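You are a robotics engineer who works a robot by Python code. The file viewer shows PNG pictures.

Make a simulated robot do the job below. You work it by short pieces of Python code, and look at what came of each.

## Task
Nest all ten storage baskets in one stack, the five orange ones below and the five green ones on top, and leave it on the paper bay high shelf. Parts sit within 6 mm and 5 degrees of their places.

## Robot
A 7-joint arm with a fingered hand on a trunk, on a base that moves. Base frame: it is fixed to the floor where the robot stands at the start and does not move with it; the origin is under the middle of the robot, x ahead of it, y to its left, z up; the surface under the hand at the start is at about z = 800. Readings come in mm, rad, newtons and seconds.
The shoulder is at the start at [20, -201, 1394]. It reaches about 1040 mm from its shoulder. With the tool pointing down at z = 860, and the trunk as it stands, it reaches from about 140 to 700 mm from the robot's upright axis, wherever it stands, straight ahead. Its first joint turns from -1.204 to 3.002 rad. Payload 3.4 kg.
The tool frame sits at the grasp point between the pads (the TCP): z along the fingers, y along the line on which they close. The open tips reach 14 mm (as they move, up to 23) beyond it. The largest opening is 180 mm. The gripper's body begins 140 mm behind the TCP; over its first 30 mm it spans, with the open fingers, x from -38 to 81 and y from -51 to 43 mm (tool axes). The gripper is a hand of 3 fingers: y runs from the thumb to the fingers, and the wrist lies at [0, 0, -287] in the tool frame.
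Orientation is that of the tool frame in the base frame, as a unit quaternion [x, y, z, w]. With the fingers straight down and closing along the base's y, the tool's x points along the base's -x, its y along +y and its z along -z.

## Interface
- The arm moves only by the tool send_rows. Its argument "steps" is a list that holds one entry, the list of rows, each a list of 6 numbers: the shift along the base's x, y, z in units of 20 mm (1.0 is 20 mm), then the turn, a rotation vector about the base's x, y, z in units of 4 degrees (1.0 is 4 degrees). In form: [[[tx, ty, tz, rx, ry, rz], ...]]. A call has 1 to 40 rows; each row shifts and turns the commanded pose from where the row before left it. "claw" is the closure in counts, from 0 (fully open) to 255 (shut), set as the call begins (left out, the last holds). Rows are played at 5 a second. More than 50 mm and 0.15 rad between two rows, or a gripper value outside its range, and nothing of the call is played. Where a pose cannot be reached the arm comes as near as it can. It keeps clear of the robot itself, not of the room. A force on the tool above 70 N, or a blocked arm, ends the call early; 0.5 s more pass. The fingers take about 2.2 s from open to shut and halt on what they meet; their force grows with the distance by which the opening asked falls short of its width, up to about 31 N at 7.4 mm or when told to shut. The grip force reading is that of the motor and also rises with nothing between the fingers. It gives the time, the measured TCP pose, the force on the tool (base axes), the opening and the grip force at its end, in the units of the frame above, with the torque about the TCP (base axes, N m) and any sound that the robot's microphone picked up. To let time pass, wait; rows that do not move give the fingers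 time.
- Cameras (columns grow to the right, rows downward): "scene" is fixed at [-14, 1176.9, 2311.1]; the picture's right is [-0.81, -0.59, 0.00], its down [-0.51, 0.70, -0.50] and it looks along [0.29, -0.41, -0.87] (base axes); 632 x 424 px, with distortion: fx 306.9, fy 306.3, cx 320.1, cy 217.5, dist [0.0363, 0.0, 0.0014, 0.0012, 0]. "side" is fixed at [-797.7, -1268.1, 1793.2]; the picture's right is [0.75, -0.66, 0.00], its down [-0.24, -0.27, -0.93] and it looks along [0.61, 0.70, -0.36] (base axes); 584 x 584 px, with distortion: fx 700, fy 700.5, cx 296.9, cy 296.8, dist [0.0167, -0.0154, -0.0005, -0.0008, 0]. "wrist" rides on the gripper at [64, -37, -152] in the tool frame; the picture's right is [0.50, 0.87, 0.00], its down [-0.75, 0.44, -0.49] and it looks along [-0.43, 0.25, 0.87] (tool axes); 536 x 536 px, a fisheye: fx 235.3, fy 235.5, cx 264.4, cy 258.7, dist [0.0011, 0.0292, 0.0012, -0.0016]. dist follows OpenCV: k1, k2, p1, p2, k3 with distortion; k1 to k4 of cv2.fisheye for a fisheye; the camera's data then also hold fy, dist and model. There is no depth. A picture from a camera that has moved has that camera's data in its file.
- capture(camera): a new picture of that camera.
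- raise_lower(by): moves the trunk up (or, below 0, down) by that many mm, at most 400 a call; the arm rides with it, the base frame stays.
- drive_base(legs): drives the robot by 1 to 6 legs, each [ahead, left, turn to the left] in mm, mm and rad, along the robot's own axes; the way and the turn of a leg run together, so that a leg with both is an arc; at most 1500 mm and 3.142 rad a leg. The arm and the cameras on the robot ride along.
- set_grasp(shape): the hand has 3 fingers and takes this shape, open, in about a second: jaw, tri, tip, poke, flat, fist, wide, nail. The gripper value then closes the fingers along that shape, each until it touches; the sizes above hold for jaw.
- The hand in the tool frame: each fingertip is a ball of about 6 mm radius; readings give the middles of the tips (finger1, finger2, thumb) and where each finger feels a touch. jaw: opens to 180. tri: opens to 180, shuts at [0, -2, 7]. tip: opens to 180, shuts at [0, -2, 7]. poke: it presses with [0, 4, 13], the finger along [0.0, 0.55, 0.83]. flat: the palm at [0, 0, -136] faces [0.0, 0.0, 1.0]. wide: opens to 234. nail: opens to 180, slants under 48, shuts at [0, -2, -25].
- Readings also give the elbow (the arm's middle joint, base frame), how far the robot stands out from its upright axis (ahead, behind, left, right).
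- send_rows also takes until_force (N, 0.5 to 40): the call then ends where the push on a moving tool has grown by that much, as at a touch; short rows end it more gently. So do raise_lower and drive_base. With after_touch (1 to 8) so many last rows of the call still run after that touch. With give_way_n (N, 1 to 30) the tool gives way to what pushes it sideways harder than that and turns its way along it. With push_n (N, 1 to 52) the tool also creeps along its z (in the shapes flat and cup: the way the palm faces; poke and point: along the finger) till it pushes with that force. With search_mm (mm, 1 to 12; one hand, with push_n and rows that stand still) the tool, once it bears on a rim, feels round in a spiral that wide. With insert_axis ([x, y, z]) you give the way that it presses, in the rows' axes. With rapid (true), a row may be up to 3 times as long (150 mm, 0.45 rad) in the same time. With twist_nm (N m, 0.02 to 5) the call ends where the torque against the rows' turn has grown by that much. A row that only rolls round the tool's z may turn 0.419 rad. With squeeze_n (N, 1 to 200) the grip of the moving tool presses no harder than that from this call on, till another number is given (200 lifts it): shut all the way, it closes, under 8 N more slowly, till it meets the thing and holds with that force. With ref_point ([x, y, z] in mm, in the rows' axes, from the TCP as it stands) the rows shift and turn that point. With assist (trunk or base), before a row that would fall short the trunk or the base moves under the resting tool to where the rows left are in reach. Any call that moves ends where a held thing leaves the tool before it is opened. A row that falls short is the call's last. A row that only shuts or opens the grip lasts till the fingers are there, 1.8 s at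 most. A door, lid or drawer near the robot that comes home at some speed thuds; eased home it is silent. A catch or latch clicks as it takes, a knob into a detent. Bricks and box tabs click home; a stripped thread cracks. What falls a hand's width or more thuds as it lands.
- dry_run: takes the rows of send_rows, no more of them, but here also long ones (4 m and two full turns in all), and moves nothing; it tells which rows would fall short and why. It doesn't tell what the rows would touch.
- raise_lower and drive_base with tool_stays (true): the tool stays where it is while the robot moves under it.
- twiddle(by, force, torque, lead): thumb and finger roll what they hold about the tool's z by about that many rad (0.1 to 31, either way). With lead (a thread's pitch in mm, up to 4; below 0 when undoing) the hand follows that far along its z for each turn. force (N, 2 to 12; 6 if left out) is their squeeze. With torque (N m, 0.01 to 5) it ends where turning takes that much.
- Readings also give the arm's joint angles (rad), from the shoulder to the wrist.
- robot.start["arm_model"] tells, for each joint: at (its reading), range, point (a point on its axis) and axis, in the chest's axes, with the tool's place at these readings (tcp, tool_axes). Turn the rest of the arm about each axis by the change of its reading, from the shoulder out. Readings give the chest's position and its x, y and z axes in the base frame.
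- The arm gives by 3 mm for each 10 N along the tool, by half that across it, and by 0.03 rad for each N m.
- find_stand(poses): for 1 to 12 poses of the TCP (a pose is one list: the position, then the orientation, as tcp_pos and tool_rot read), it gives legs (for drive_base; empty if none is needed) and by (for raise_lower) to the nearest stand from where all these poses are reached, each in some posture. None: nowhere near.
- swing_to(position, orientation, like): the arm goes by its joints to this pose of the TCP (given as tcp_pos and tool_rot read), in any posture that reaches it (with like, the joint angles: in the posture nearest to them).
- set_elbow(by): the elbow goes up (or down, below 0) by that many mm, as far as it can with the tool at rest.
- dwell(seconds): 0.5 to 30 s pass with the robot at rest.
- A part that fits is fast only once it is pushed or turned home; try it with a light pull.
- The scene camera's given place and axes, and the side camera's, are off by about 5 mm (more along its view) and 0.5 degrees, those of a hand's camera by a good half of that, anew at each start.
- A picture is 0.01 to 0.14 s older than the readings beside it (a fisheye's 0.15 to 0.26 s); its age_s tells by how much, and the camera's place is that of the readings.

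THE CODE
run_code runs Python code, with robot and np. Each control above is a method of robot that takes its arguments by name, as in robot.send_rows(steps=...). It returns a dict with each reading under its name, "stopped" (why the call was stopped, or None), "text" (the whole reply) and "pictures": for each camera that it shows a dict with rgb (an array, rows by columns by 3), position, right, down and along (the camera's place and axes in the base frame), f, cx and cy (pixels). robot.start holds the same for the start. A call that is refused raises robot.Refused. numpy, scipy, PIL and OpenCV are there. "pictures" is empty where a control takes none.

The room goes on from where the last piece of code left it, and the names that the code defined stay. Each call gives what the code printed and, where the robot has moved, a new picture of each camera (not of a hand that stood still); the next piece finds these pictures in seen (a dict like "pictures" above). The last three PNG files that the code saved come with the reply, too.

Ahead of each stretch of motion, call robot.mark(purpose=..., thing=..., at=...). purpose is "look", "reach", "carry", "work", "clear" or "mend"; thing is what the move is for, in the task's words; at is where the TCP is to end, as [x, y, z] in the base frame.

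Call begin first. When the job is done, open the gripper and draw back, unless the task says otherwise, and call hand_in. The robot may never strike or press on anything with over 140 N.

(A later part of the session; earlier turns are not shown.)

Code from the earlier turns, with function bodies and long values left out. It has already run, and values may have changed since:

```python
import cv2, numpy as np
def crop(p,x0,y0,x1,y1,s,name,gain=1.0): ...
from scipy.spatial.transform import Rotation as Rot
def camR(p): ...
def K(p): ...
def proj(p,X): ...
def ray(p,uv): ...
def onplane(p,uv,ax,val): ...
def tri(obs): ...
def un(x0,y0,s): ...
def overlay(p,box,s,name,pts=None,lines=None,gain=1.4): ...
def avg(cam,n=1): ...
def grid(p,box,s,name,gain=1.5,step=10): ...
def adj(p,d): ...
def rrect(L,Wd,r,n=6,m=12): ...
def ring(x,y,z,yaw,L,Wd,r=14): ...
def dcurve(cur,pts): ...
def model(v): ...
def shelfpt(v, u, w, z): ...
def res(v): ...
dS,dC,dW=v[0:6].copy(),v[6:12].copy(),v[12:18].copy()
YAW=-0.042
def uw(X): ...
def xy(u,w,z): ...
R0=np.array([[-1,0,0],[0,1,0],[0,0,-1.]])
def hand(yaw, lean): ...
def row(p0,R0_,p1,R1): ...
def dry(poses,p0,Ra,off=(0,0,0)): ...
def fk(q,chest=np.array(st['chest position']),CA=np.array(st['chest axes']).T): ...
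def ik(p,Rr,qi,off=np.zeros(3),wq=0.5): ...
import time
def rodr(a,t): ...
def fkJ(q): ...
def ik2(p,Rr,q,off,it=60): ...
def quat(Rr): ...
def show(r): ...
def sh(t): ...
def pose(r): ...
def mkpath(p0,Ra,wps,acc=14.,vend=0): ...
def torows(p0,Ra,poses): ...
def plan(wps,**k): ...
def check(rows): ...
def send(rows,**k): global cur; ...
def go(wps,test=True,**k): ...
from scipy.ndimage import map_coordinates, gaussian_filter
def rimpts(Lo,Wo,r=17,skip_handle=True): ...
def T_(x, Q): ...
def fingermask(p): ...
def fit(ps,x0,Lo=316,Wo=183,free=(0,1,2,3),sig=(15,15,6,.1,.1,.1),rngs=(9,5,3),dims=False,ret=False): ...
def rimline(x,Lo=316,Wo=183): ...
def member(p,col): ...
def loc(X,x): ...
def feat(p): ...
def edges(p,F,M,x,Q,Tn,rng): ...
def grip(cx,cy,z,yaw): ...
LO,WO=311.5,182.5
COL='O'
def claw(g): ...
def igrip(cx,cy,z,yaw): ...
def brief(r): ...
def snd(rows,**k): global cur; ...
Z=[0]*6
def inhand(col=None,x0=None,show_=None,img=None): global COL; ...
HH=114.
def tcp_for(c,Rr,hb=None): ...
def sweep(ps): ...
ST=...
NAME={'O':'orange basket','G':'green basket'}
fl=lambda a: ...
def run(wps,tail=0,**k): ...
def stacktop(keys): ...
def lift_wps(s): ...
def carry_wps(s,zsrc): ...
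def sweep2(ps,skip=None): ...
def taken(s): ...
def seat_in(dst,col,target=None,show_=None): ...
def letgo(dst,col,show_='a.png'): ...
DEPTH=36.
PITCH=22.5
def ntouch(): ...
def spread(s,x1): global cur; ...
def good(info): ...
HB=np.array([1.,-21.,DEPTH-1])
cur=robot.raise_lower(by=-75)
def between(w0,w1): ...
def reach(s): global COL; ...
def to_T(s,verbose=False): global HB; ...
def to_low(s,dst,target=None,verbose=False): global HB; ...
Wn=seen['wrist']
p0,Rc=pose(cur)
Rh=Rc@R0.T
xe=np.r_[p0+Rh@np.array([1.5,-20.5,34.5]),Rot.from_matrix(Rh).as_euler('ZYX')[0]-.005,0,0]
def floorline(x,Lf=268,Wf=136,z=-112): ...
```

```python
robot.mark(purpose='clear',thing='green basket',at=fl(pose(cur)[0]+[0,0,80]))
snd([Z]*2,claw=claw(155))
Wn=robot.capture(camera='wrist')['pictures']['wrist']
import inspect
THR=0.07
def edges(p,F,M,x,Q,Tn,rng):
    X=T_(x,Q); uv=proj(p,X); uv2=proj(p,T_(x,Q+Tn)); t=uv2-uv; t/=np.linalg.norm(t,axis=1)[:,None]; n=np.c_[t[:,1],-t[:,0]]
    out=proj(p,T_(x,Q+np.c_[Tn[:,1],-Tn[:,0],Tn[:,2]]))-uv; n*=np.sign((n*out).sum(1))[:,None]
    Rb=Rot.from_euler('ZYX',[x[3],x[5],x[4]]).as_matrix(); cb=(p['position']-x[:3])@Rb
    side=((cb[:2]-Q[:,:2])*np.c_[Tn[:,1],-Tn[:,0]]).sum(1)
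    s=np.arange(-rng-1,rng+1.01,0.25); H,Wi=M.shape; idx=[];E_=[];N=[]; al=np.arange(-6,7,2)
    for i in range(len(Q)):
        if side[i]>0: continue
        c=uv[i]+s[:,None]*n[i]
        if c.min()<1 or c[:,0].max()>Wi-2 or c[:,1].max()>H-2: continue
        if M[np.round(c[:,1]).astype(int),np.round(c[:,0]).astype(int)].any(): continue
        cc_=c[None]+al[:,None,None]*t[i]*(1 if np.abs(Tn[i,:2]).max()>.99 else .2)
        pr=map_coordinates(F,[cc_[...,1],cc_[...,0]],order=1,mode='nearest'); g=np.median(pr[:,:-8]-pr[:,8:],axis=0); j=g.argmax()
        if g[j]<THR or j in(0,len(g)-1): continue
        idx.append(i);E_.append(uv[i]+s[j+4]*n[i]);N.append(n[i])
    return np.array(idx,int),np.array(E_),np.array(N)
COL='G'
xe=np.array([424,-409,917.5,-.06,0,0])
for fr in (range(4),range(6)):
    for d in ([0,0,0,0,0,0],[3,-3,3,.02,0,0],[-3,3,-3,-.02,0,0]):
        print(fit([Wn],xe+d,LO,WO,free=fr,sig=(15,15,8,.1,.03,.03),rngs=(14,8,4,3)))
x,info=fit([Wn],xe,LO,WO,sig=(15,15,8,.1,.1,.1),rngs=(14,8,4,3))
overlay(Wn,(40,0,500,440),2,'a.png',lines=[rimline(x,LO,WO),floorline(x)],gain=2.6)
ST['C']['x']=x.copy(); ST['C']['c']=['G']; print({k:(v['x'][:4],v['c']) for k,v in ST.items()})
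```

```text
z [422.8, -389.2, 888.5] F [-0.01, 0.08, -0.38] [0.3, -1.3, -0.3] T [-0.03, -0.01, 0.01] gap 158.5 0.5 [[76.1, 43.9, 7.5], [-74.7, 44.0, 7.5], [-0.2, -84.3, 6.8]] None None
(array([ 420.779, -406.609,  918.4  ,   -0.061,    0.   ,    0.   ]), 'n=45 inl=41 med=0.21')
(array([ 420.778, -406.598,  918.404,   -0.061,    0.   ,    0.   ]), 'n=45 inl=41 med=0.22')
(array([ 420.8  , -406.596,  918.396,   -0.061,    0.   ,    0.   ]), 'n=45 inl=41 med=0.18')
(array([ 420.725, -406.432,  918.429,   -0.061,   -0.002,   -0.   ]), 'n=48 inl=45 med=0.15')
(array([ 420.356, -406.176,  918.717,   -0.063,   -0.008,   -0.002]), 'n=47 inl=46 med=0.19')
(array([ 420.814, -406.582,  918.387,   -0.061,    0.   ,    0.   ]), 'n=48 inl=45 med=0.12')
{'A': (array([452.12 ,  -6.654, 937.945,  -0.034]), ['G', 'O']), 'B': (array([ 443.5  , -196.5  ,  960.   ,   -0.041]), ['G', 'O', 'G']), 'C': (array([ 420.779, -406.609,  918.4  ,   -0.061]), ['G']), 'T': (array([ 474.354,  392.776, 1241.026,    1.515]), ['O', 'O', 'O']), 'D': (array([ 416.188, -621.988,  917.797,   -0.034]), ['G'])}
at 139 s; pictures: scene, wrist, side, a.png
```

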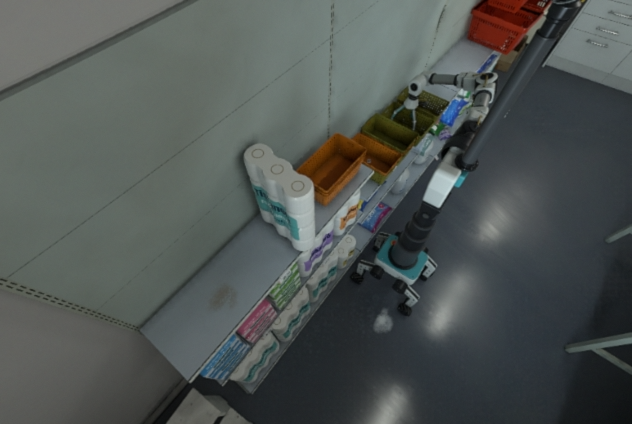

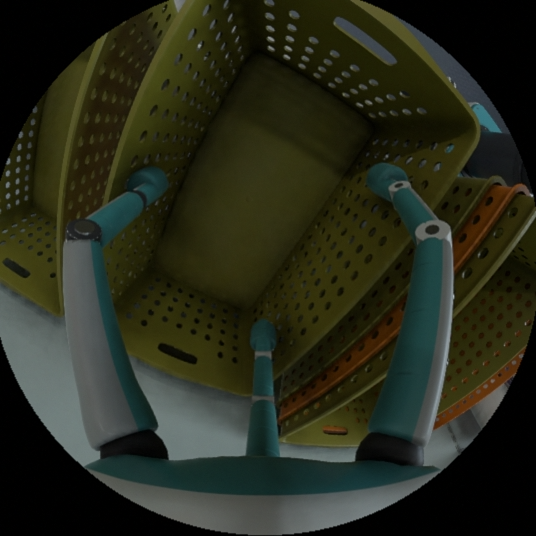

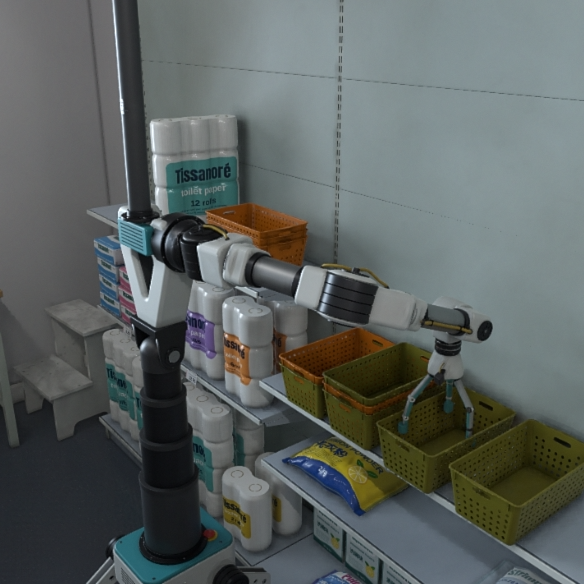

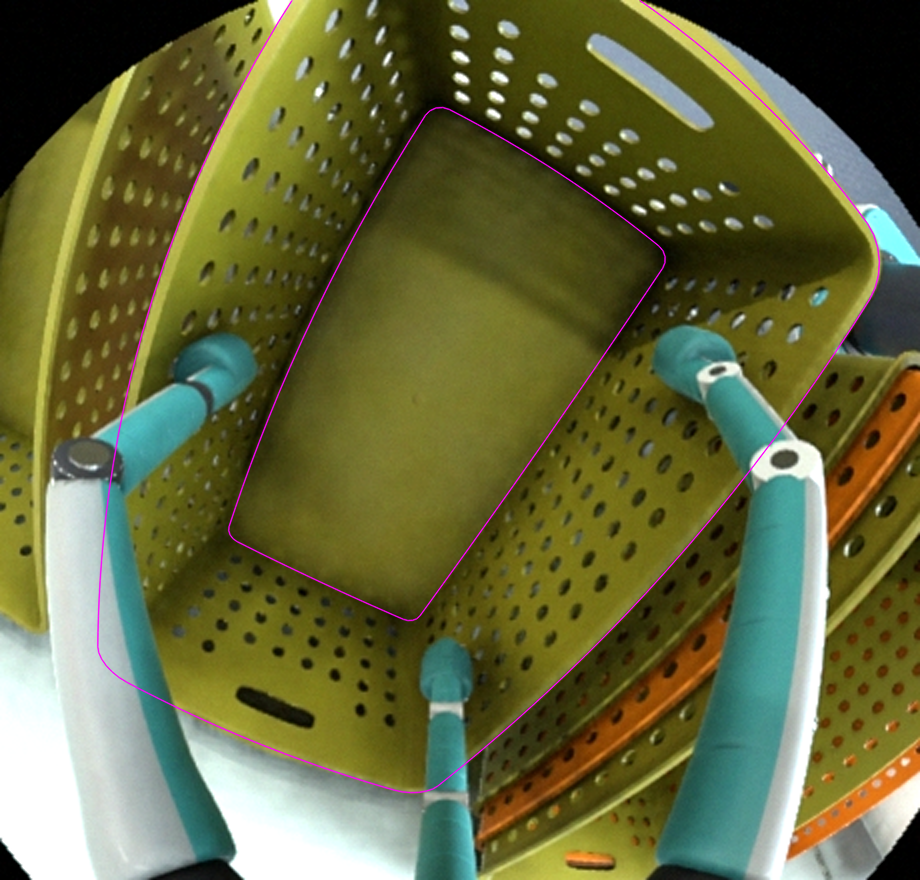

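```python
DEPTH=38.
def inhand(col=None,x0=None,show_=None,img=None):
    global COL
    if col: COL=col
    p=img or robot.capture(camera='wrist')['pictures']['wrist']; p0,Rc=pose(cur); Rh=Rc@R0.T
    yaw=np.arctan2(Rh[1,0],Rh[0,0])
    x=np.r_[p0+Rh@(HB if x0 is None else x0),yaw-.005,0,0]
    x,info=fit([p],x,LO,WO,free=range(6),sig=(15,15,10,.1,.04,.04),rngs=(16,8,4,3))
    rel=Rh.T@(x[:3]-p0); print('  basket',x[:3],'ang',x[3:],'in hand',rel,info, '' if good(info) else 'POOR FIT')
    if show_: overlay(p,(40,0,500,420),2,show_,lines=[rimline(x,LO,WO)],gain=2.2)
    assert good(info)
    return x,rel
def brief(r): print('  t',r['t'],r['tcp_pos'],'F',r.get('mean force') or r['force'],'gap',r['finger_gap'],'tips',[t[:2] for t in r['fingertips']],'touch',len(r.get('touch') or []),(r['stopped'] or '')[:60],[l for l in r['text'].split('\n') if 'sound' in l or 'hear' in l])
to_low('B','C');
```

```text
t 143.0 [443.5, -173.5, 920.9] F [0.3, 0.3, 1.3] gap 155.4 tips [[71.5, 42.2], [-72.5, 42.3], [-0.2, -84.3]] touch 0  []
  seen [ 438.996 -197.781  960.938   -0.051    0.       0.   ] n=39 inl=37 med=0.21 moved [-4.504 -1.281  0.938 -0.01 ]
  fix [-3.295 -0.812  2.038]
  t 144.7 [441.4, -174.3, 923.4] F [-0.11, 0.61, -0.31] gap 154.2 tips [[80.0, 45.4], [-80.0, 47.3], [-0.3, -97.9]] touch 0  []
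  t 145.3 [442.4, -174.1, 922.5] F [0.15, 0.16, -0.06] gap 214.8 tips [[94.5, 49.6], [-95.8, 48.3], [0.2, -101.2]] touch 3  []
  t 149.2 [417.9, -386.6, 939.3] F [-0.3, -0.5, -0.9] gap 184.6 tips [[101.7, 57.9], [-99.6, 57.1], [0.5, -93.1]] touch 3  []
  basket [ 422.758 -408.009  973.689] ang [-0.047  0.005  0.018] in hand [  6.07  -21.287  34.272] n=47 inl=46 med=0.23 
  to go [ -1.979   1.399 -32.79 ] -0.014
  t 151.1 [416.0, -384.9, 911.7] F [-0.1, -0.2, -0.4] gap 184.9 tips [[98.1, 56.9], [-98.3, 57.8], [-0.7, -93.6]] touch 3  []
  t 152.3 [416.1, -385.7, 909.1] F [1.3, -0.3, -0.7] gap 185.8 tips [[98.1, 56.9], [-97.5, 57.8], [-0.7, -93.6]] touch 3 stopped in row 3: the force on the tool changed by as much a []
  basket [ 415.248 -403.502  944.728] ang [-0.073 -0.041 -0.013] in hand [  0.004 -17.834  35.622] n=46 inl=44 med=0.11 
  off seat [-5.532  3.107  3.828 -0.011]
  t 153.6 [416.7, -385.6, 909.7] F [-0.06, -0.28, -0.23] gap 158.4 tips [[75.2, 44.0], [-73.2, 42.8], [-0.1, -83.5]] touch 0  []
  basket [ 422.571 -403.864  943.085] ang [-0.046 -0.028  0.034] in hand [  7.216 -18.046  33.239] n=42 inl=39 med=0.28 
  step [ 1.792  2.745 24.685  0.015]
at 154 s; pictures: scene, wrist, side, a.png
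```

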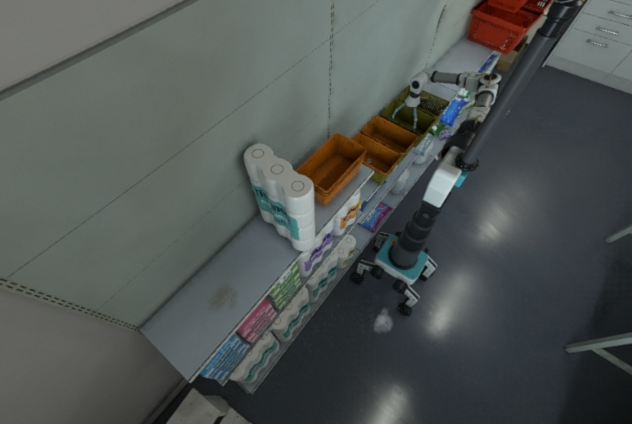

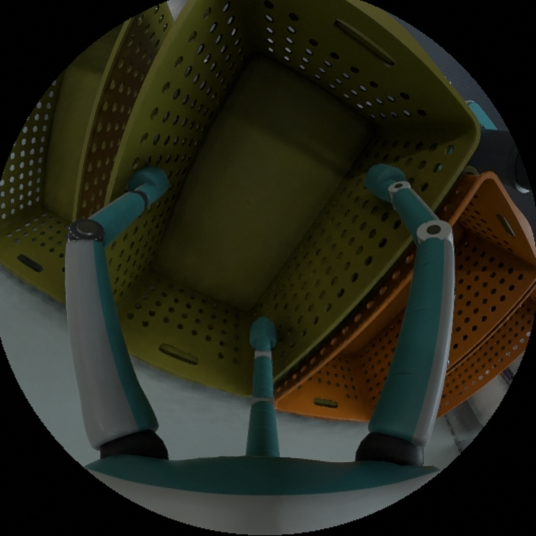

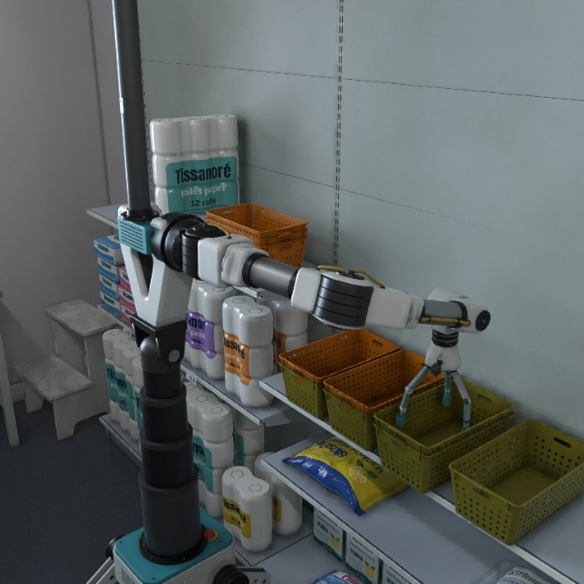

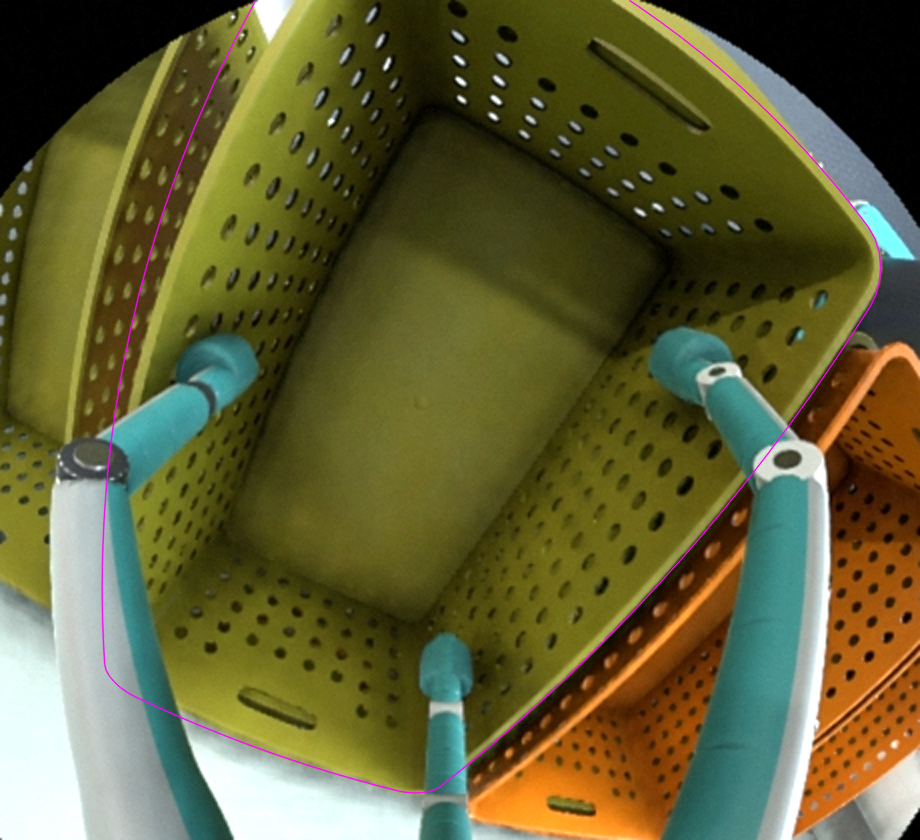

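```python
def score(p,F,M,x):
    Q,Tn=rimpts(LO,WO); X=T_(x,Q); uv=proj(p,X); o=proj(p,T_(x,Q+np.c_[Tn[:,1],-Tn[:,0],Tn[:,2]]))-uv
    t=proj(p,T_(x,Q+Tn))-uv; t/=np.linalg.norm(t,axis=1)[:,None]; n=np.c_[t[:,1],-t[:,0]]; n*=np.sign((n*o).sum(1))[:,None]
    ok=(uv.min(1)>3)&(uv.max(1)<532); ok[ok]&=~M[np.round(uv[ok,1]).astype(int),np.round(uv[ok,0]).astype(int)]
    a=uv[ok]-1.2*n[ok]; b=uv[ok]+1.2*n[ok]
    g=map_coordinates(F,a.T[::-1],order=1)-map_coordinates(F,b.T[::-1],order=1)
    return np.clip(g,0,.3).sum()
def mfit(p,x0,free,sig):
    F,M=feat(p),fingermask(p); Rz=Rot.from_euler('z',x0[3]).as_matrix()
    cand=[]
    for dx in(-4,0,4):
        for dy in(-4,-2,0,2,4):
            for dz in(-8,-6,-4,-2,0,2,4):
                x=np.array(x0,float); x[:3]+=Rz@[dx,dy,dz]; cand.append((score(p,F,M,x),x))
    cand.sort(key=lambda c:-c[0]); out=[]
    for s,x in cand[:2]:
        xx,info=fit([p],x,LO,WO,free=free,sig=sig,rngs=(7,4,3)); out.append((score(p,F,M,xx),xx,info))
    xx,info=fit([p],x0,LO,WO,free=free,sig=sig,rngs=(14,8,4,3)); out.append((score(p,F,M,xx),xx,info))
    out.sort(key=lambda c:-c[0]); return out[0][1],out[0][2]
def inhand(col=None,x0=None,show_=None,img=None):
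    global COL
    if col: COL=col
    p=img or robot.capture(camera='wrist')['pictures']['wrist']; p0,Rc=pose(cur); Rh=Rc@R0.T
    yaw=np.arctan2(Rh[1,0],Rh[0,0])
    x=np.r_[p0+Rh@(HB if x0 is None else x0),yaw-.005,0,0]
    x,info=mfit(p,x,range(6),(15,15,10,.1,.03,.03))
    rel=Rh.T@(x[:3]-p0); print('  basket',x[:3],'ang',x[3:],'in hand',rel,info, '' if good(info) else 'POOR FIT')
    if show_: overlay(p,(40,0,500,420),2,show_,lines=[rimline(x,LO,WO)],gain=2.2)
    assert good(info)
    return x,rel
HB=np.array([1.5,-20.5,34.]); t0=time.time()
x,rel=inhand('G',show_='b.png'); print(time.time()-t0)
x[4:]=0; ST['C']['x']=x
```

```text
basket [ 414.985 -401.467  940.45 ] ang [-0.078 -0.024 -0.002] in hand [ -0.528 -16.196  30.622] n=44 inl=43 med=0.13 
1.5590145587921143
at 154 s; pictures: b.png
```

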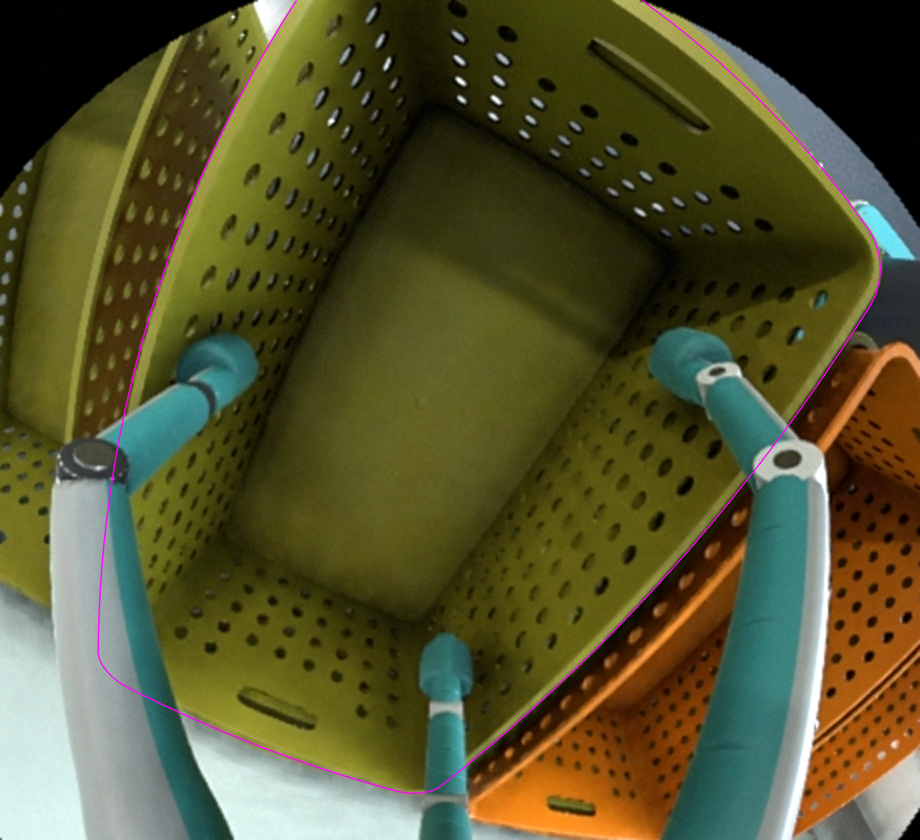

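```python
def seat_in(dst,col,target=None):
    x,rel=inhand(col)
    assert np.linalg.norm(rel-HB)<11, 'basket has moved in the hand'
    t=target if target is not None else ST[dst]['x']+[0,0,PITCH,0,0,0]
    p0,Rc=pose(cur); d=t[:3]-x[:3]; dy=t[3]-x[3]; print('  to go',d,round(dy,3))
    Rr=Rot.from_euler('z',dy).as_matrix()@Rc
    n=int(np.ceil((-d[2]+4)/4.8)); ps=[]
    for i in range(1,n+1):
        f=min(1,i/3); ps.append((p0+[d[0]*f,d[1]*f,(d[2]-4)*i/n],Rot.from_euler('z',dy*f).as_matrix()@Rc))
    snd(torows(p0,Rc,ps),until_force=3.5)
    x=x+np.r_[pose(cur)[0]-p0,dy,0,0]; print('  off seat (by the hand)',x[:3]-t[:3])
    return x,t
def letgo(dst,col,show_='a.png'):
    robot.mark(purpose='clear',thing=NAME[col],at=fl(pose(cur)[0]+[0,0,80]))
    snd([Z]*2,claw=claw(155)); x,rel=inhand(col,show_=show_,x0=np.array([1.5,-19.5,HB[2]]))
    if dst in ST and ST[dst]['c']: print('  step',x[:4]-ST[dst]['x'][:4])
    xx=x.copy(); xx[4:]=0
    ST.setdefault(dst,dict(c=[])); ST[dst]['x']=xx; ST[dst]['c'].append(col)
    return x
def to_T(s,verbose=False):
    global HB
    x1,info=reach(s); assert good(info); spread(s,x1)
    HB=np.array([1.5,-20.5,DEPTH-5]); held,zs=taken(s)
    wps,seat=carry_wps(s,zs); robot.mark(purpose='carry',thing=NAME[held],at=fl(seat))
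    if verbose: sweep2(plan(wps)[0])
    run(wps); assert ntouch()==3
    x,t=seat_in('T',held); assert abs(x[2]-t[2])<6
    return letgo('T',held)
to_T('B');
```

```text
t 156.8 [439.9, -173.2, 900.7] F [-0.5, -0.4, -0.4] gap 153.9 tips [[71.8, 42.2], [-72.0, 41.5], [0.0, -84.1]] touch 0  []
  seen [ 439.103 -202.966  939.934   -0.052    0.       0.   ] n=45 inl=44 med=0.20 moved [ 0.107 -5.186  1.495 -0.001]
  fix [ 0.432 -6.299  1.234]
  t 158.5 [440.5, -180.8, 900.6] F [0.03, 0.27, -0.16] gap 184.0 tips [[82.0, 47.2], [-81.2, 46.7], [-0.7, -100.5]] touch 0  []
  t 159.1 [440.6, -179.8, 900.5] F [-0.25, -0.16, -0.11] gap 213.0 tips [[95.7, 49.1], [-95.3, 49.3], [-0.3, -100.2]] touch 3  []
  t 165.7 [454.1, 392.8, 1271.1] F [0.2, -0.4, -1.5] gap 183.6 tips [[97.9, 56.9], [-98.0, 57.1], [-0.2, -93.3]] touch 3  []
  basket [ 474.066  392.06  1306.494] ang [ 1.51  -0.035 -0.027] in hand [  0.554 -20.021  35.366] n=45 inl=40 med=0.20 
  to go [  0.288   0.716 -42.968] 0.005
  t 169.3 [453.4, 392.1, 1231.9] F [-0.5, -0.3, 0.3] gap 184.0 tips [[97.9, 56.9], [-98.0, 57.1], [-0.2, -93.3]] touch 3 stopped in row 10: the force on the tool changed by as much  []
  off seat (by the hand) [-0.988 -1.416  3.768]
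  t 170.5 [453.8, 393.8, 1233.1] F [-0.03, -0.14, -0.05] gap 158.6 tips [[71.7, 41.8], [-72.1, 42.3], [0.0, -77.0]] touch 0  []
  basket [ 472.867  393.171 1262.562] ang [ 1.517 -0.002  0.003] in hand [  0.318 -19.158  29.408] n=46 inl=41 med=0.08 
  step [-1.487  0.395 21.536  0.002]
at 170 s; pictures: scene, wrist, side, a.png
```

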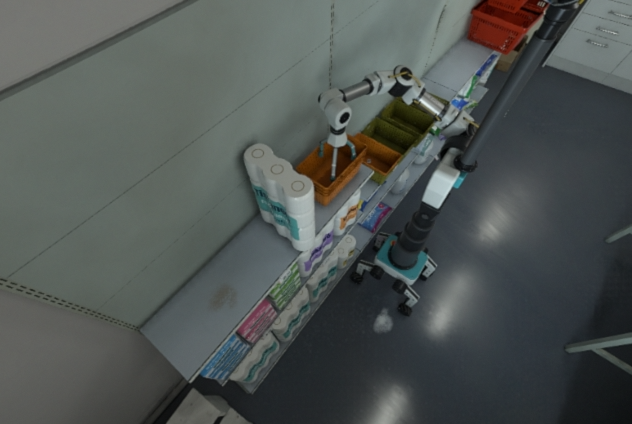

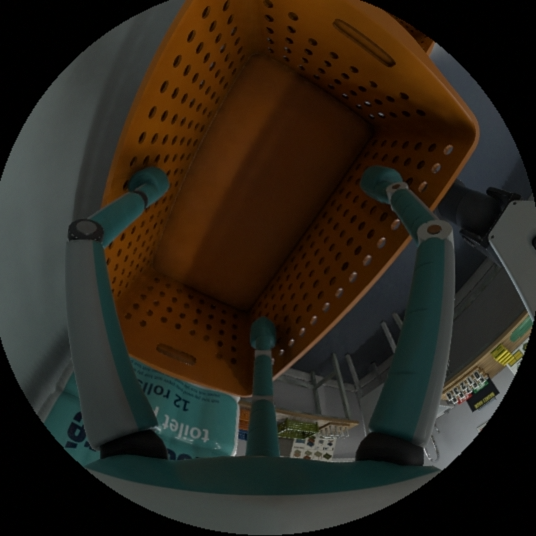

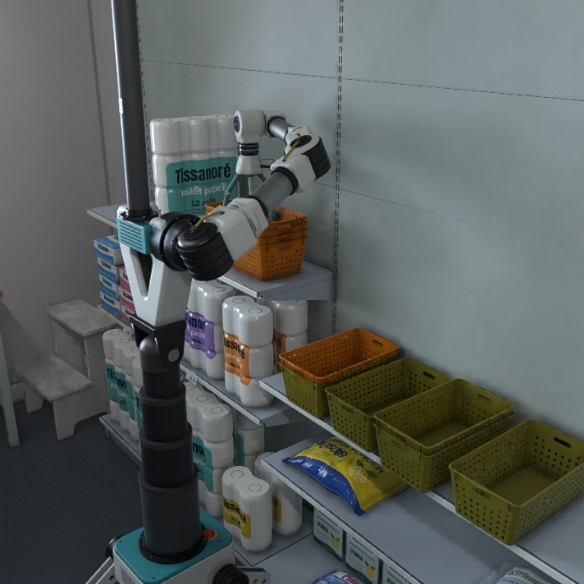

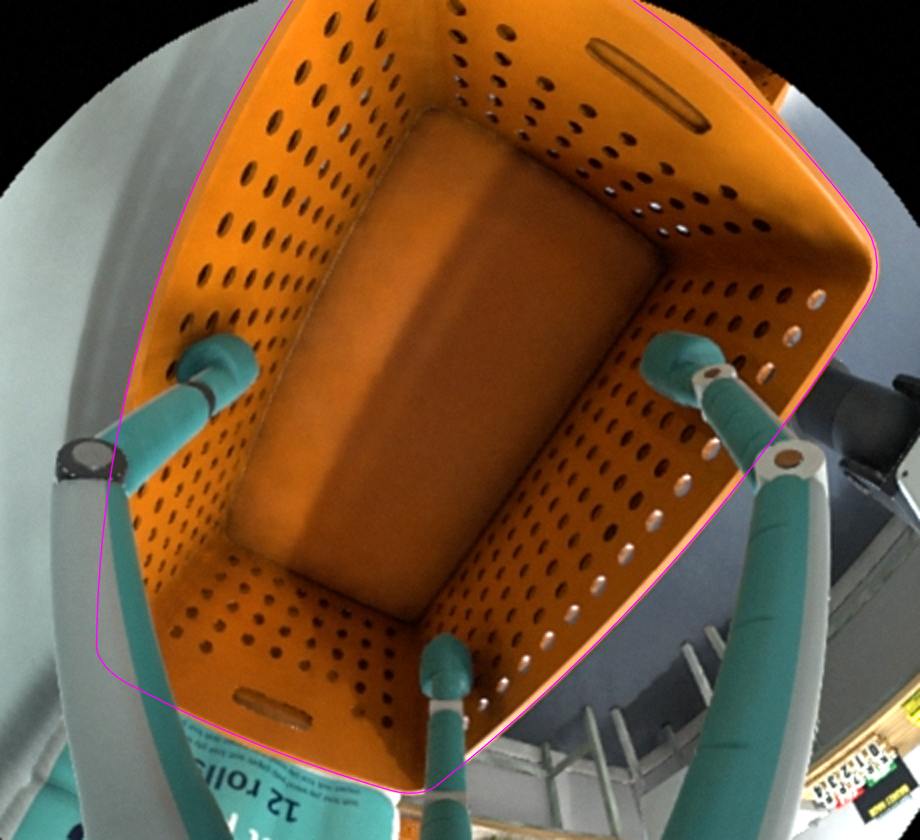

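```python
PITCH=22.
def preview(s):
    global cur
    keep=cur; x=ST[s]['x'].copy(); pg,Rg=igrip(x[0],x[1],x[2]-DEPTH,x[3])
    cur=dict(tcp_pos=pg,tool_rot=quat(Rg)); c,z=taken(s)
    try:
        wps,seat=carry_wps(s,z); ps,rows=plan(wps); sweep2(ps); print(len(rows))
    finally:
        cur=keep; ST[s]['c'].append(c); ST[s]['x']=x
    return ps
def carry_wps(s,zsrc):
    p0,Rc=pose(cur); xt=ST['T']['x']; Rr=hand(xt[3]+.004,0)
    seat=tcp_for([xt[0],xt[1],xt[2]+PITCH],Rr); u0,w0,_=uw(p0)
    zo=max(zsrc-PITCH if ST[s]['c'] else 800,between(w0-22,0))+HH+12-HB[2]   # out of its stack and over the neighbours
    zh=xt[2]+HH+24-HB[2]               # clears the T stack
    wps=[(xy(u0-9,w0,zo+25),Rc,28,28)]
    if w0<-100: wps+=[(xy(405,min(-30,w0+(230 if w0>-450 else 400)),zh-5),hand(YAW+(.25 if w0<-250 else .1),0),90,44)]
    else: wps+=[(xy(405,w0+5,zh+10),hand(YAW+.05,0),65,44)]
    wps+=[(xy(385,225,zh+8),hand(YAW+.95,0),90,44),(np.r_[seat[:2],zh+4],Rr,22,36),(seat+[0,0,36],Rr,0,20)]
    return wps,seat
ps=preview('A')
```

```text
u w z | wall hshelf mast | A B C D T
[[ 451   36  910   -1  117  318    0   24  209  436  144]
 [ 450   36  932    0  117  316    0   24  211  438  144]
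 [ 448   36  960    2  117  315    0   29  215  441  144]
 [ 446   36  987    4  117  313    0   34  221  447  144]
 [ 444   36 1015    6  117  311   16   37  225  451  144]
 [ 441   36 1049    9  116  308   51   60  232  458  143]
 [ 436   37 1092   13  123  304   93   98  241  465  142]
 [ 432   37 1135   17  128  299  136  139  256  476  141]
 [ 427   38 1178   21  134  294  179  180  277  489  140]
 [ 422   39 1220   25  145  290  222  223  303  506  138]
 [ 418   39 1263   30  166  285  264  265  332  526  140]
 [ 413   40 1306   34  195  280  307  308  364  549  146]
 [ 408   45 1348   37  223  274  350  350  399  575  147]
 [ 402   71 1375   33  229  262  376  378  428  601  111]
 [ 399  100 1377   29  219  254  378  382  438  614   69]
 [ 395  130 1377   27  216  250  378  385  449  628   36]
 [ 392  159 1376   30  215  248  377  389  462  644   31]
 [ 390  189 1376   35  215  250  377  396  478  663   30]
 [ 391  221 1375   39  214  257  376  406  498  687   30]
 [ 396  254 1375   43  214  270  376  419  522  714   29]
 [ 403  289 1374   47  213  288  376  436  550  744   29]
 [ 412  323 1373   50  212  310  380  456  580  777   28]
 [ 421  357 1373   54  212  335  388  479  612  812   27]
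 [ 430  391 1372   59  211  362  400  506  646  848   26]
 [ 435  411 1356   63  195  378  395  511  656  862   10]
 [ 435  411 1336   63  175  379  378  498  647  855    0]
 [ 435  411 1316   63  155  379  360  485  637  848    0]
 [ 435  411 1297   63  136  379  344  473  629  841    0]
 [ 435  411 1288   63  127  379  335  467  625  837    0]]
29
at 170 s; pictures: none, as the robot has not moved
```

```python
to_T('A');
```

```text
t 175.8 [453.5, 16.9, 897.2] F [0.9, -0.1, 0.3] gap 156.3 tips [[71.9, 42.0], [-72.1, 42.0], [0.6, -84.3]] touch 0  []
  seen [449.147 -11.008 939.469  -0.04    0.      0.   ] n=43 inl=43 med=0.24 moved [-2.973 -4.353  1.525 -0.006]
  fix [-3.411 -4.427  4.269]
  t 177.6 [449.5, 11.7, 902.5] F [0.01, 0.16, -0.28] gap 159.3 tips [[81.1, 46.9], [-79.7, 47.3], [0.7, -98.6]] touch 0  []
  t 178.2 [449.5, 11.5, 902.0] F [-0.15, -0.37, -0.39] gap 216.9 tips [[96.3, 48.6], [-95.9, 48.9], [-0.4, -101.0]] touch 3  []
  t 184.7 [450.6, 392.1, 1288.5] F [0.6, -0.3, -1.9] gap 183.9 tips [[100.1, 56.4], [-97.9, 56.2], [0.0, -93.7]] touch 3  []
  basket [ 471.149  394.908 1323.587] ang [ 1.507 -0.01  -0.004] in hand [  4.002 -20.167  35.193] n=44 inl=38 med=0.18 
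  to go [  1.718  -1.737 -39.025] 0.009
  t 188.0 [453.4, 391.1, 1250.6] F [-1.1, 0.3, 0.3] gap 183.5 tips [[97.6, 57.2], [-97.9, 57.4], [0.3, -93.9]] touch 3 stopped in row 9: the force on the tool changed by as much a []
  off seat (by the hand) [1.082 0.737 1.125]
  t 189.3 [453.6, 391.0, 1250.8] F [-0.18, 0.29, -0.15] gap 155.8 tips [[73.7, 42.5], [-72.9, 42.2], [-0.3, -83.7]] touch 0  []
  basket [ 474.498  392.286 1283.723] ang [ 1.519 -0.005  0.004] in hand [  2.256 -20.629  33.041] n=45 inl=38 med=0.18 
  step [ 1.631 -0.885 21.161  0.002]
at 189 s; pictures: scene, wrist, side, a.png
```

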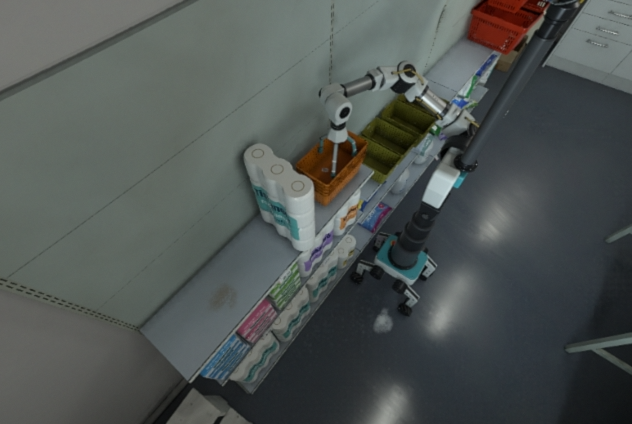

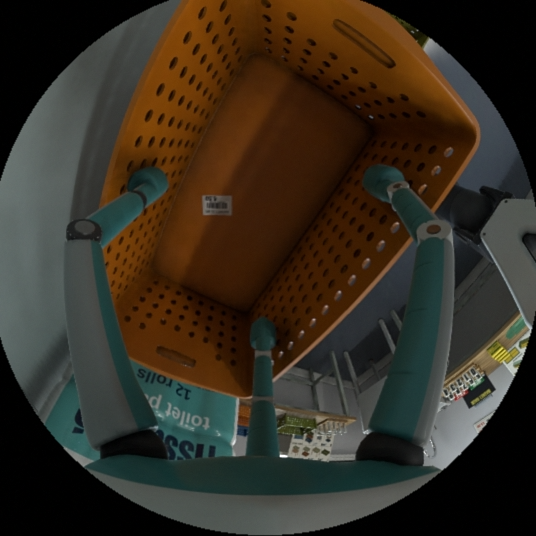

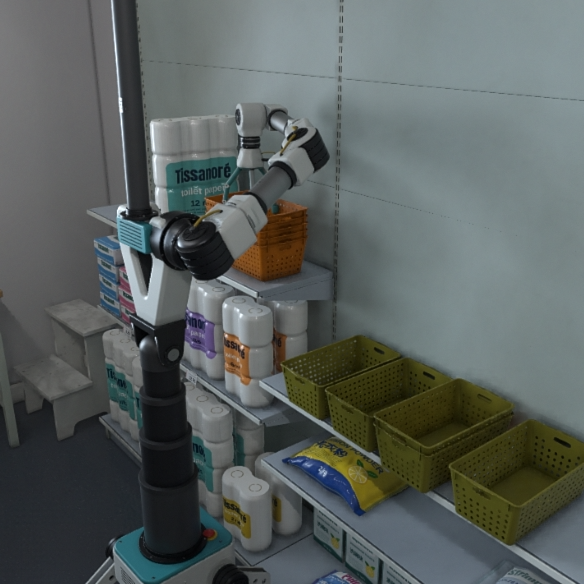

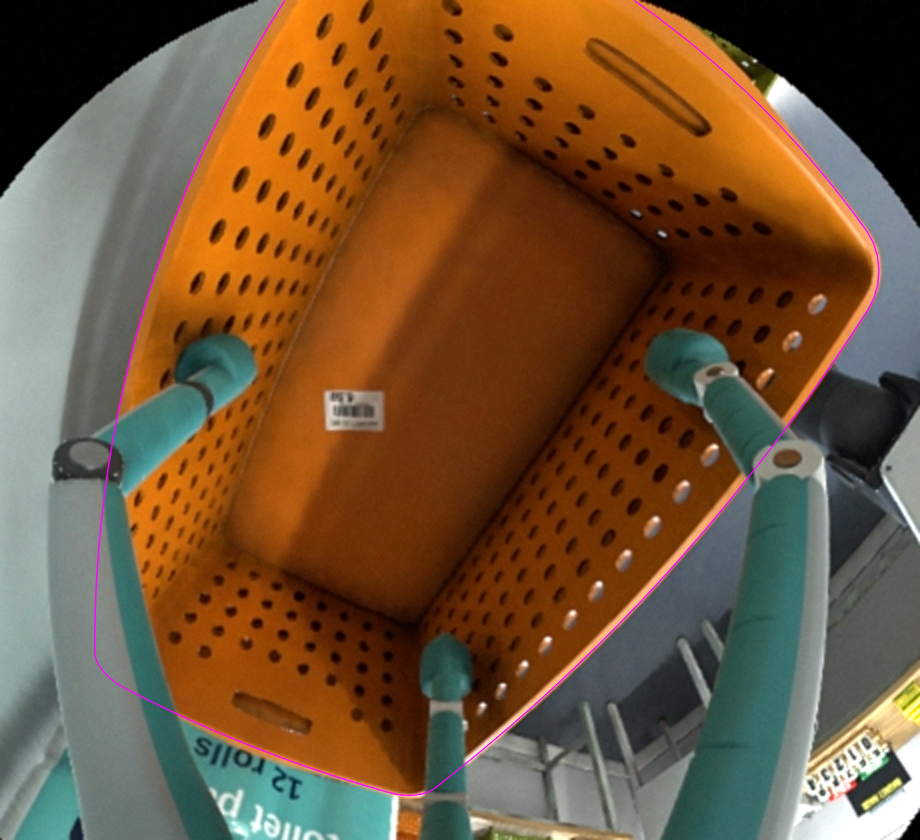

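```python
PITCH=21.7
def reach(s):
    global COL
    x=ST[s]['x']; COL=ST[s]['c'][-1]
    pg,Rg=igrip(x[0],x[1],x[2]-DEPTH,x[3]); p0,Rc=pose(cur); w=uw(pg)[1]
    robot.mark(purpose='reach',thing=NAME[COL],at=fl(pg))
    zt=ST['T']['x'][2]+48; top=between(w,min(w+120,0))
    wps=[(np.r_[p0[:2],zt+6],Rc,35,30),(xy(425,105 if w<-50 else 75,zt),hand(YAW+(.45 if w<-50 else .25),0),70 if w<-50 else 60,46),(np.r_[pg[:2],top+70],Rg,55,46),(pg,Rg,0,25)]
    run(wps)
    x1,info=mfit(robot.capture(camera='wrist')['pictures']['wrist'],x,range(4),(15,15,8,.1,.1,.1)); print('  seen',x1,info,'moved',x1[:4]-x[:4])
    return x1,info
x1,info=reach('D'); assert good(info); spread('D',x1)
HB=np.array([1.5,-20.5,DEPTH-4]); held,zs=taken('D')
robot.mark(purpose='carry',thing='green basket',at=fl(tcp_for(ST['T']['x'][:3]+[0,0,PITCH],hand(ST['T']['x'][3],0))))
cur=robot.raise_lower(by=100); brief(cur); assert not cur['stopped'] and ntouch()==3
wps,seat=carry_wps('D',zs); ps,rows=plan(wps); sweep2(ps); print(len(rows),check(rows))
```

```text
t 197.2 [418.6, -598.1, 878.6] F [0.3, -0.3, -0.3] gap 155.9 tips [[72.6, 41.5], [-72.9, 42.2], [-0.3, -83.7]] touch 0  []
  seen [ 413.45  -621.275  918.804   -0.038    0.       0.   ] n=43 inl=42 med=0.12 moved [-2.738  0.713  1.007 -0.004]
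  fix [-4.253  0.308  2.204]
  t 199.1 [412.2, -597.3, 882.9] F [0.01, 0.15, -0.29] gap 184.7 tips [[86.6, 47.4], [-86.0, 48.4], [-0.4, -101.4]] touch 3  []
  t 201.1 [412.8, -595.5, 981.5] F [0.0, 0.1, -1.0] gap 185.3 tips [[99.2, 54.2], [-98.0, 54.5], [0.2, -97.2]] touch 3  []
u w z | wall hshelf mast | A B C D T
[[ 436 -578  991   13  730  763  434  243   43  999  756]
 [ 434 -578 1015   16  730  762  438  248   46  999  756]
 [ 430 -576 1043   19  729  760  442  251   49  999  755]
 [ 427 -557 1074   21  708  742  427  239   56  999  734]
 [ 425 -523 1102   21  673  713  397  216   79  999  697]
 [ 423 -490 1129   22  640  683  371  201  106  999  661]
 [ 421 -456 1157   22  608  654  348  196  134  999  624]
 [ 419 -422 1184   22  578  625  331  202  161  999  587]
 [ 417 -388 1212   23  547  596  319  217  189  999  550]
 [ 415 -354 1239   23  517  568  313  240  217  999  514]
 [ 413 -320 1267   24  487  539  314  267  244  999  477]
 [ 411 -286 1294   24  459  511  322  295  272  999  443]
 [ 409 -253 1322   25  434  484  336  322  299  999  410]
 [ 407 -217 1347   26  410  456  352  348  325  999  378]
 [ 405 -178 1367   25  382  428  368  368  345  999  339]
 [ 403 -137 1380   25  350  400  380  380  358  999  295]
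 [ 401  -93 1385   24  316  373  386  386  368  999  247]
 [ 399  -50 1387   24  284  349  387  387  378  999  199]
 [ 396   -6 1388   25  258  326  389  389  391  999  149]
 [ 394   37 1390   28  240  306  390  390  408  999  100]
 [ 392   81 1391   31  232  288  392  392  428  999   54]
 [ 390  125 1392   36  232  273  393  398  451  999   27]
 [ 389  168 1394   40  234  264  394  407  477  999   28]
 [ 391  209 1394   42  234  264  395  420  504  999   29]
 [ 395  248 1395   44  235  272  395  435  532  999   29]
 [ 403  285 1394   47  234  287  396  452  560  999   29]
 [ 412  320 1394   49  234  309  400  472  590  999   28]
 [ 421  355 1393   53  233  334  408  494  622  999   27]
 [ 431  389 1392   58  232  362  420  520  656  999   26]
 [ 437  410 1377   61  217  380  416  526  667  999   11]
 [ 437  410 1357   62  197  380  398  512  657  999    0]
 [ 437  410 1337   62  177  380  380  499  647  999    0]
 [ 437  410 1317   62  157  380  363  486  638  999    0]
 [ 437  410 1307   62  147  380  354  479  633  999    0]]
34 (True, 'every row is in reach')
at 201 s; pictures: scene, wrist, side
```

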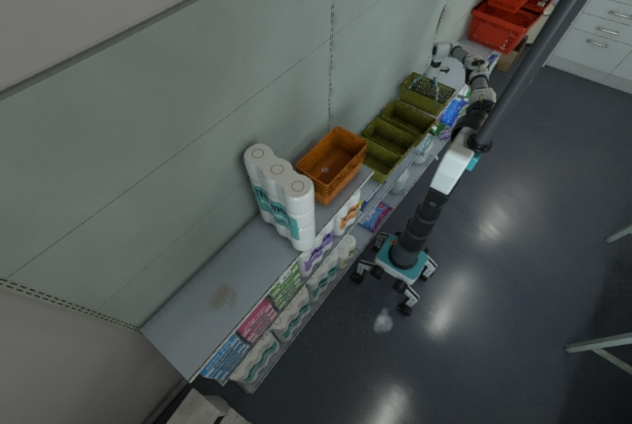

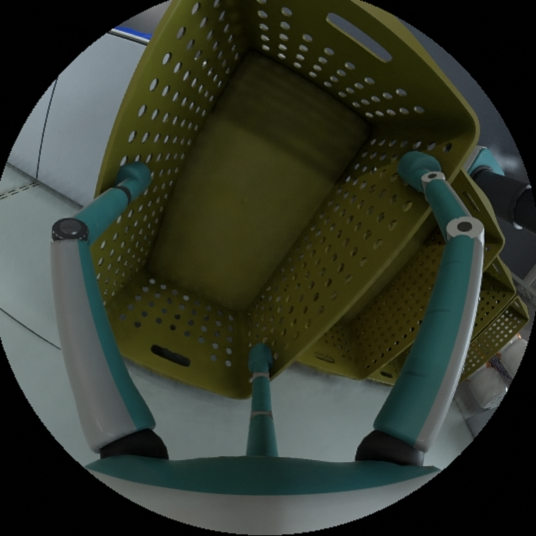

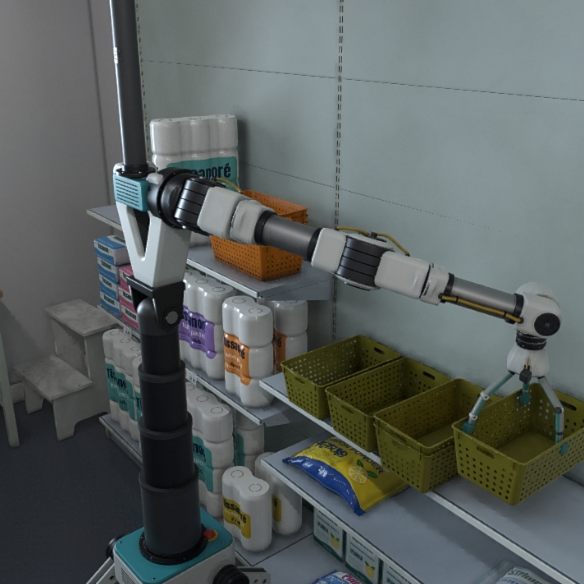

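```python
r=snd(rows); assert not r['stopped'] and ntouch()==3
x,t=seat_in('T',held); assert abs(x[2]-t[2])<6
letgo('T',held); print(cur['joint angles'],cur['elbow'],cur['trunk travel left (down, up)'])
```

```text
t 211.7 [453.6, 390.7, 1307.9] F [0.5, 0.7, -1.3] gap 184.3 tips [[98.6, 56.8], [-98.8, 57.1], [0.4, -93.6]] touch 3  []
  basket [ 475.861  392.859 1339.228] ang [1.513 0.006 0.001] in hand [  3.361 -22.172  31.284] n=45 inl=38 med=0.16 
  to go [ -1.363  -0.573 -33.804] 0.006
  t 214.9 [452.1, 389.1, 1272.7] F [0.0, 1.2, 0.7] gap 184.8 tips [[98.6, 56.8], [-98.7, 57.4], [-0.1, -94.7]] touch 3 stopped in row 8: the force on the tool changed by as much a []
  off seat (by the hand) [-0.137 -1.027 -1.396]
  t 216.0 [452.4, 388.6, 1272.9] F [0.04, 0.2, 0.25] gap 159.6 tips [[76.2, 43.7], [-76.3, 43.8], [0.2, -83.8]] touch 0  []
  basket [ 472.979  392.178 1304.256] ang [ 1.513 -0.001  0.008] in hand [  4.699 -20.513  31.251] n=46 inl=38 med=0.19 
  step [-1.519 -0.108 20.533 -0.007]
[1.904, -0.017, -1.655, 1.285, -1.232, 1.578, 1.342] [385.4, 38.1, 1548.6] [-531.0, 12.0]
at 216 s; pictures: scene, wrist, side, a.png
```

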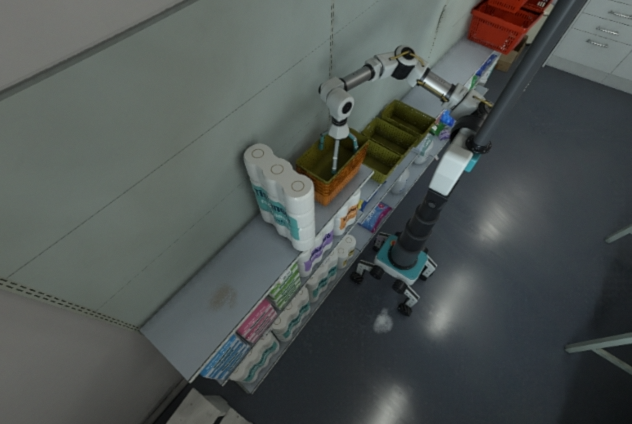

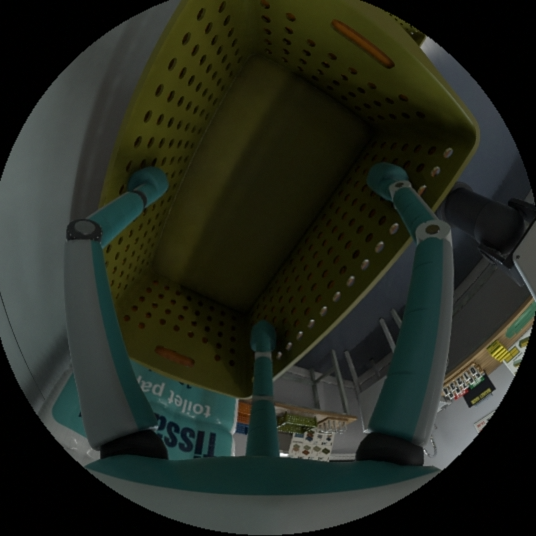

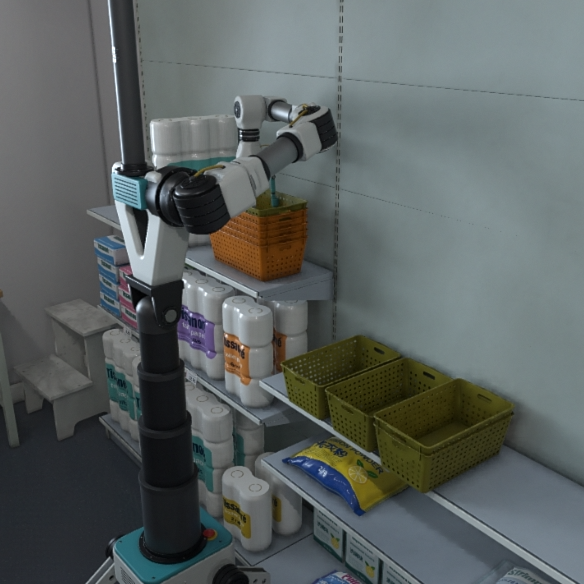

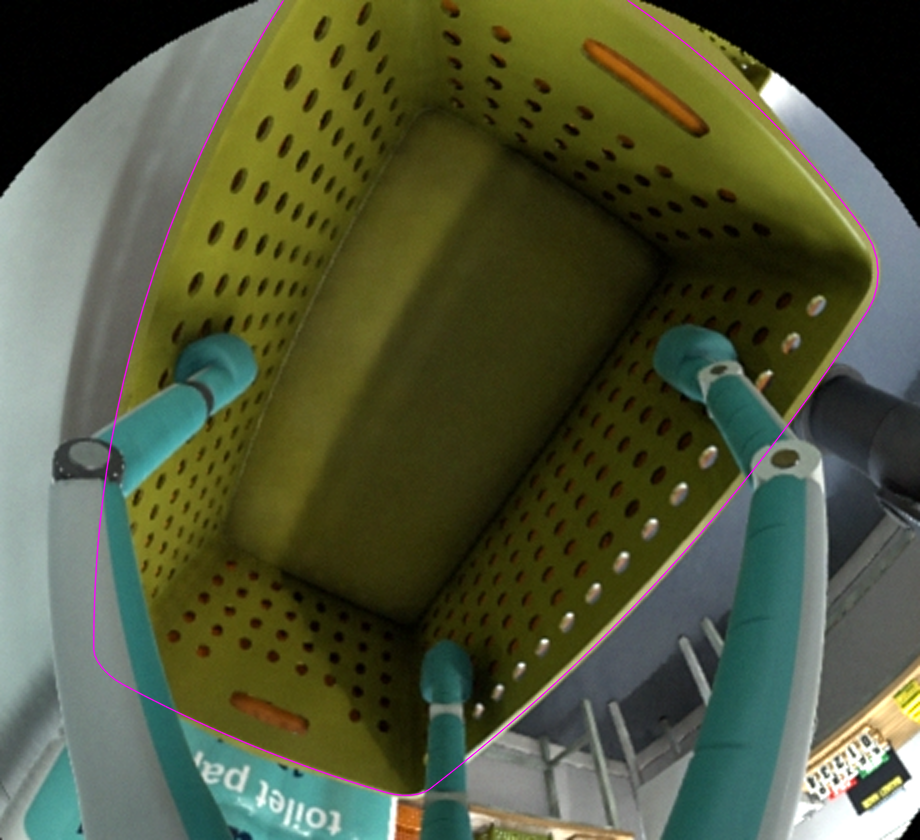

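```python
p0,Rc=pose(cur); keepT=ST['T']['x'].copy(); keep=cur
for s in 'ABC':
    ST['T']['x']=keepT+[0,0,3*PITCH,0,0,0]
    x=ST[s]['x'].copy(); x[2]=918; pg,Rg=igrip(x[0],x[1],x[2]-DEPTH,x[3])
    cur=dict(tcp_pos=pg,tool_rot=quat(Rg)); wps,seat=carry_wps(s,918); ps,rows=plan(wps); cur=keep
    seq=[(p0+[0,0,85],Rc),(xy(425,100,1350),hand(YAW+.4,0)),(pg+[0,0,110],Rg),(pg,Rg)]+ps[::2]+ps[-1:]
    print(s,len(rows),max(p[2] for p,_ in ps),sh(dry(seq,p0,Rc)['text']))
ST['T']['x']=keepT
```

```text
A 32 1482.7371583786196 every row is in reach
B 32 1480.002960661051 every row is in reach
C 36 1480.158181331516 every row is in reach
at 216 s; pictures: scene, wrist, side
```

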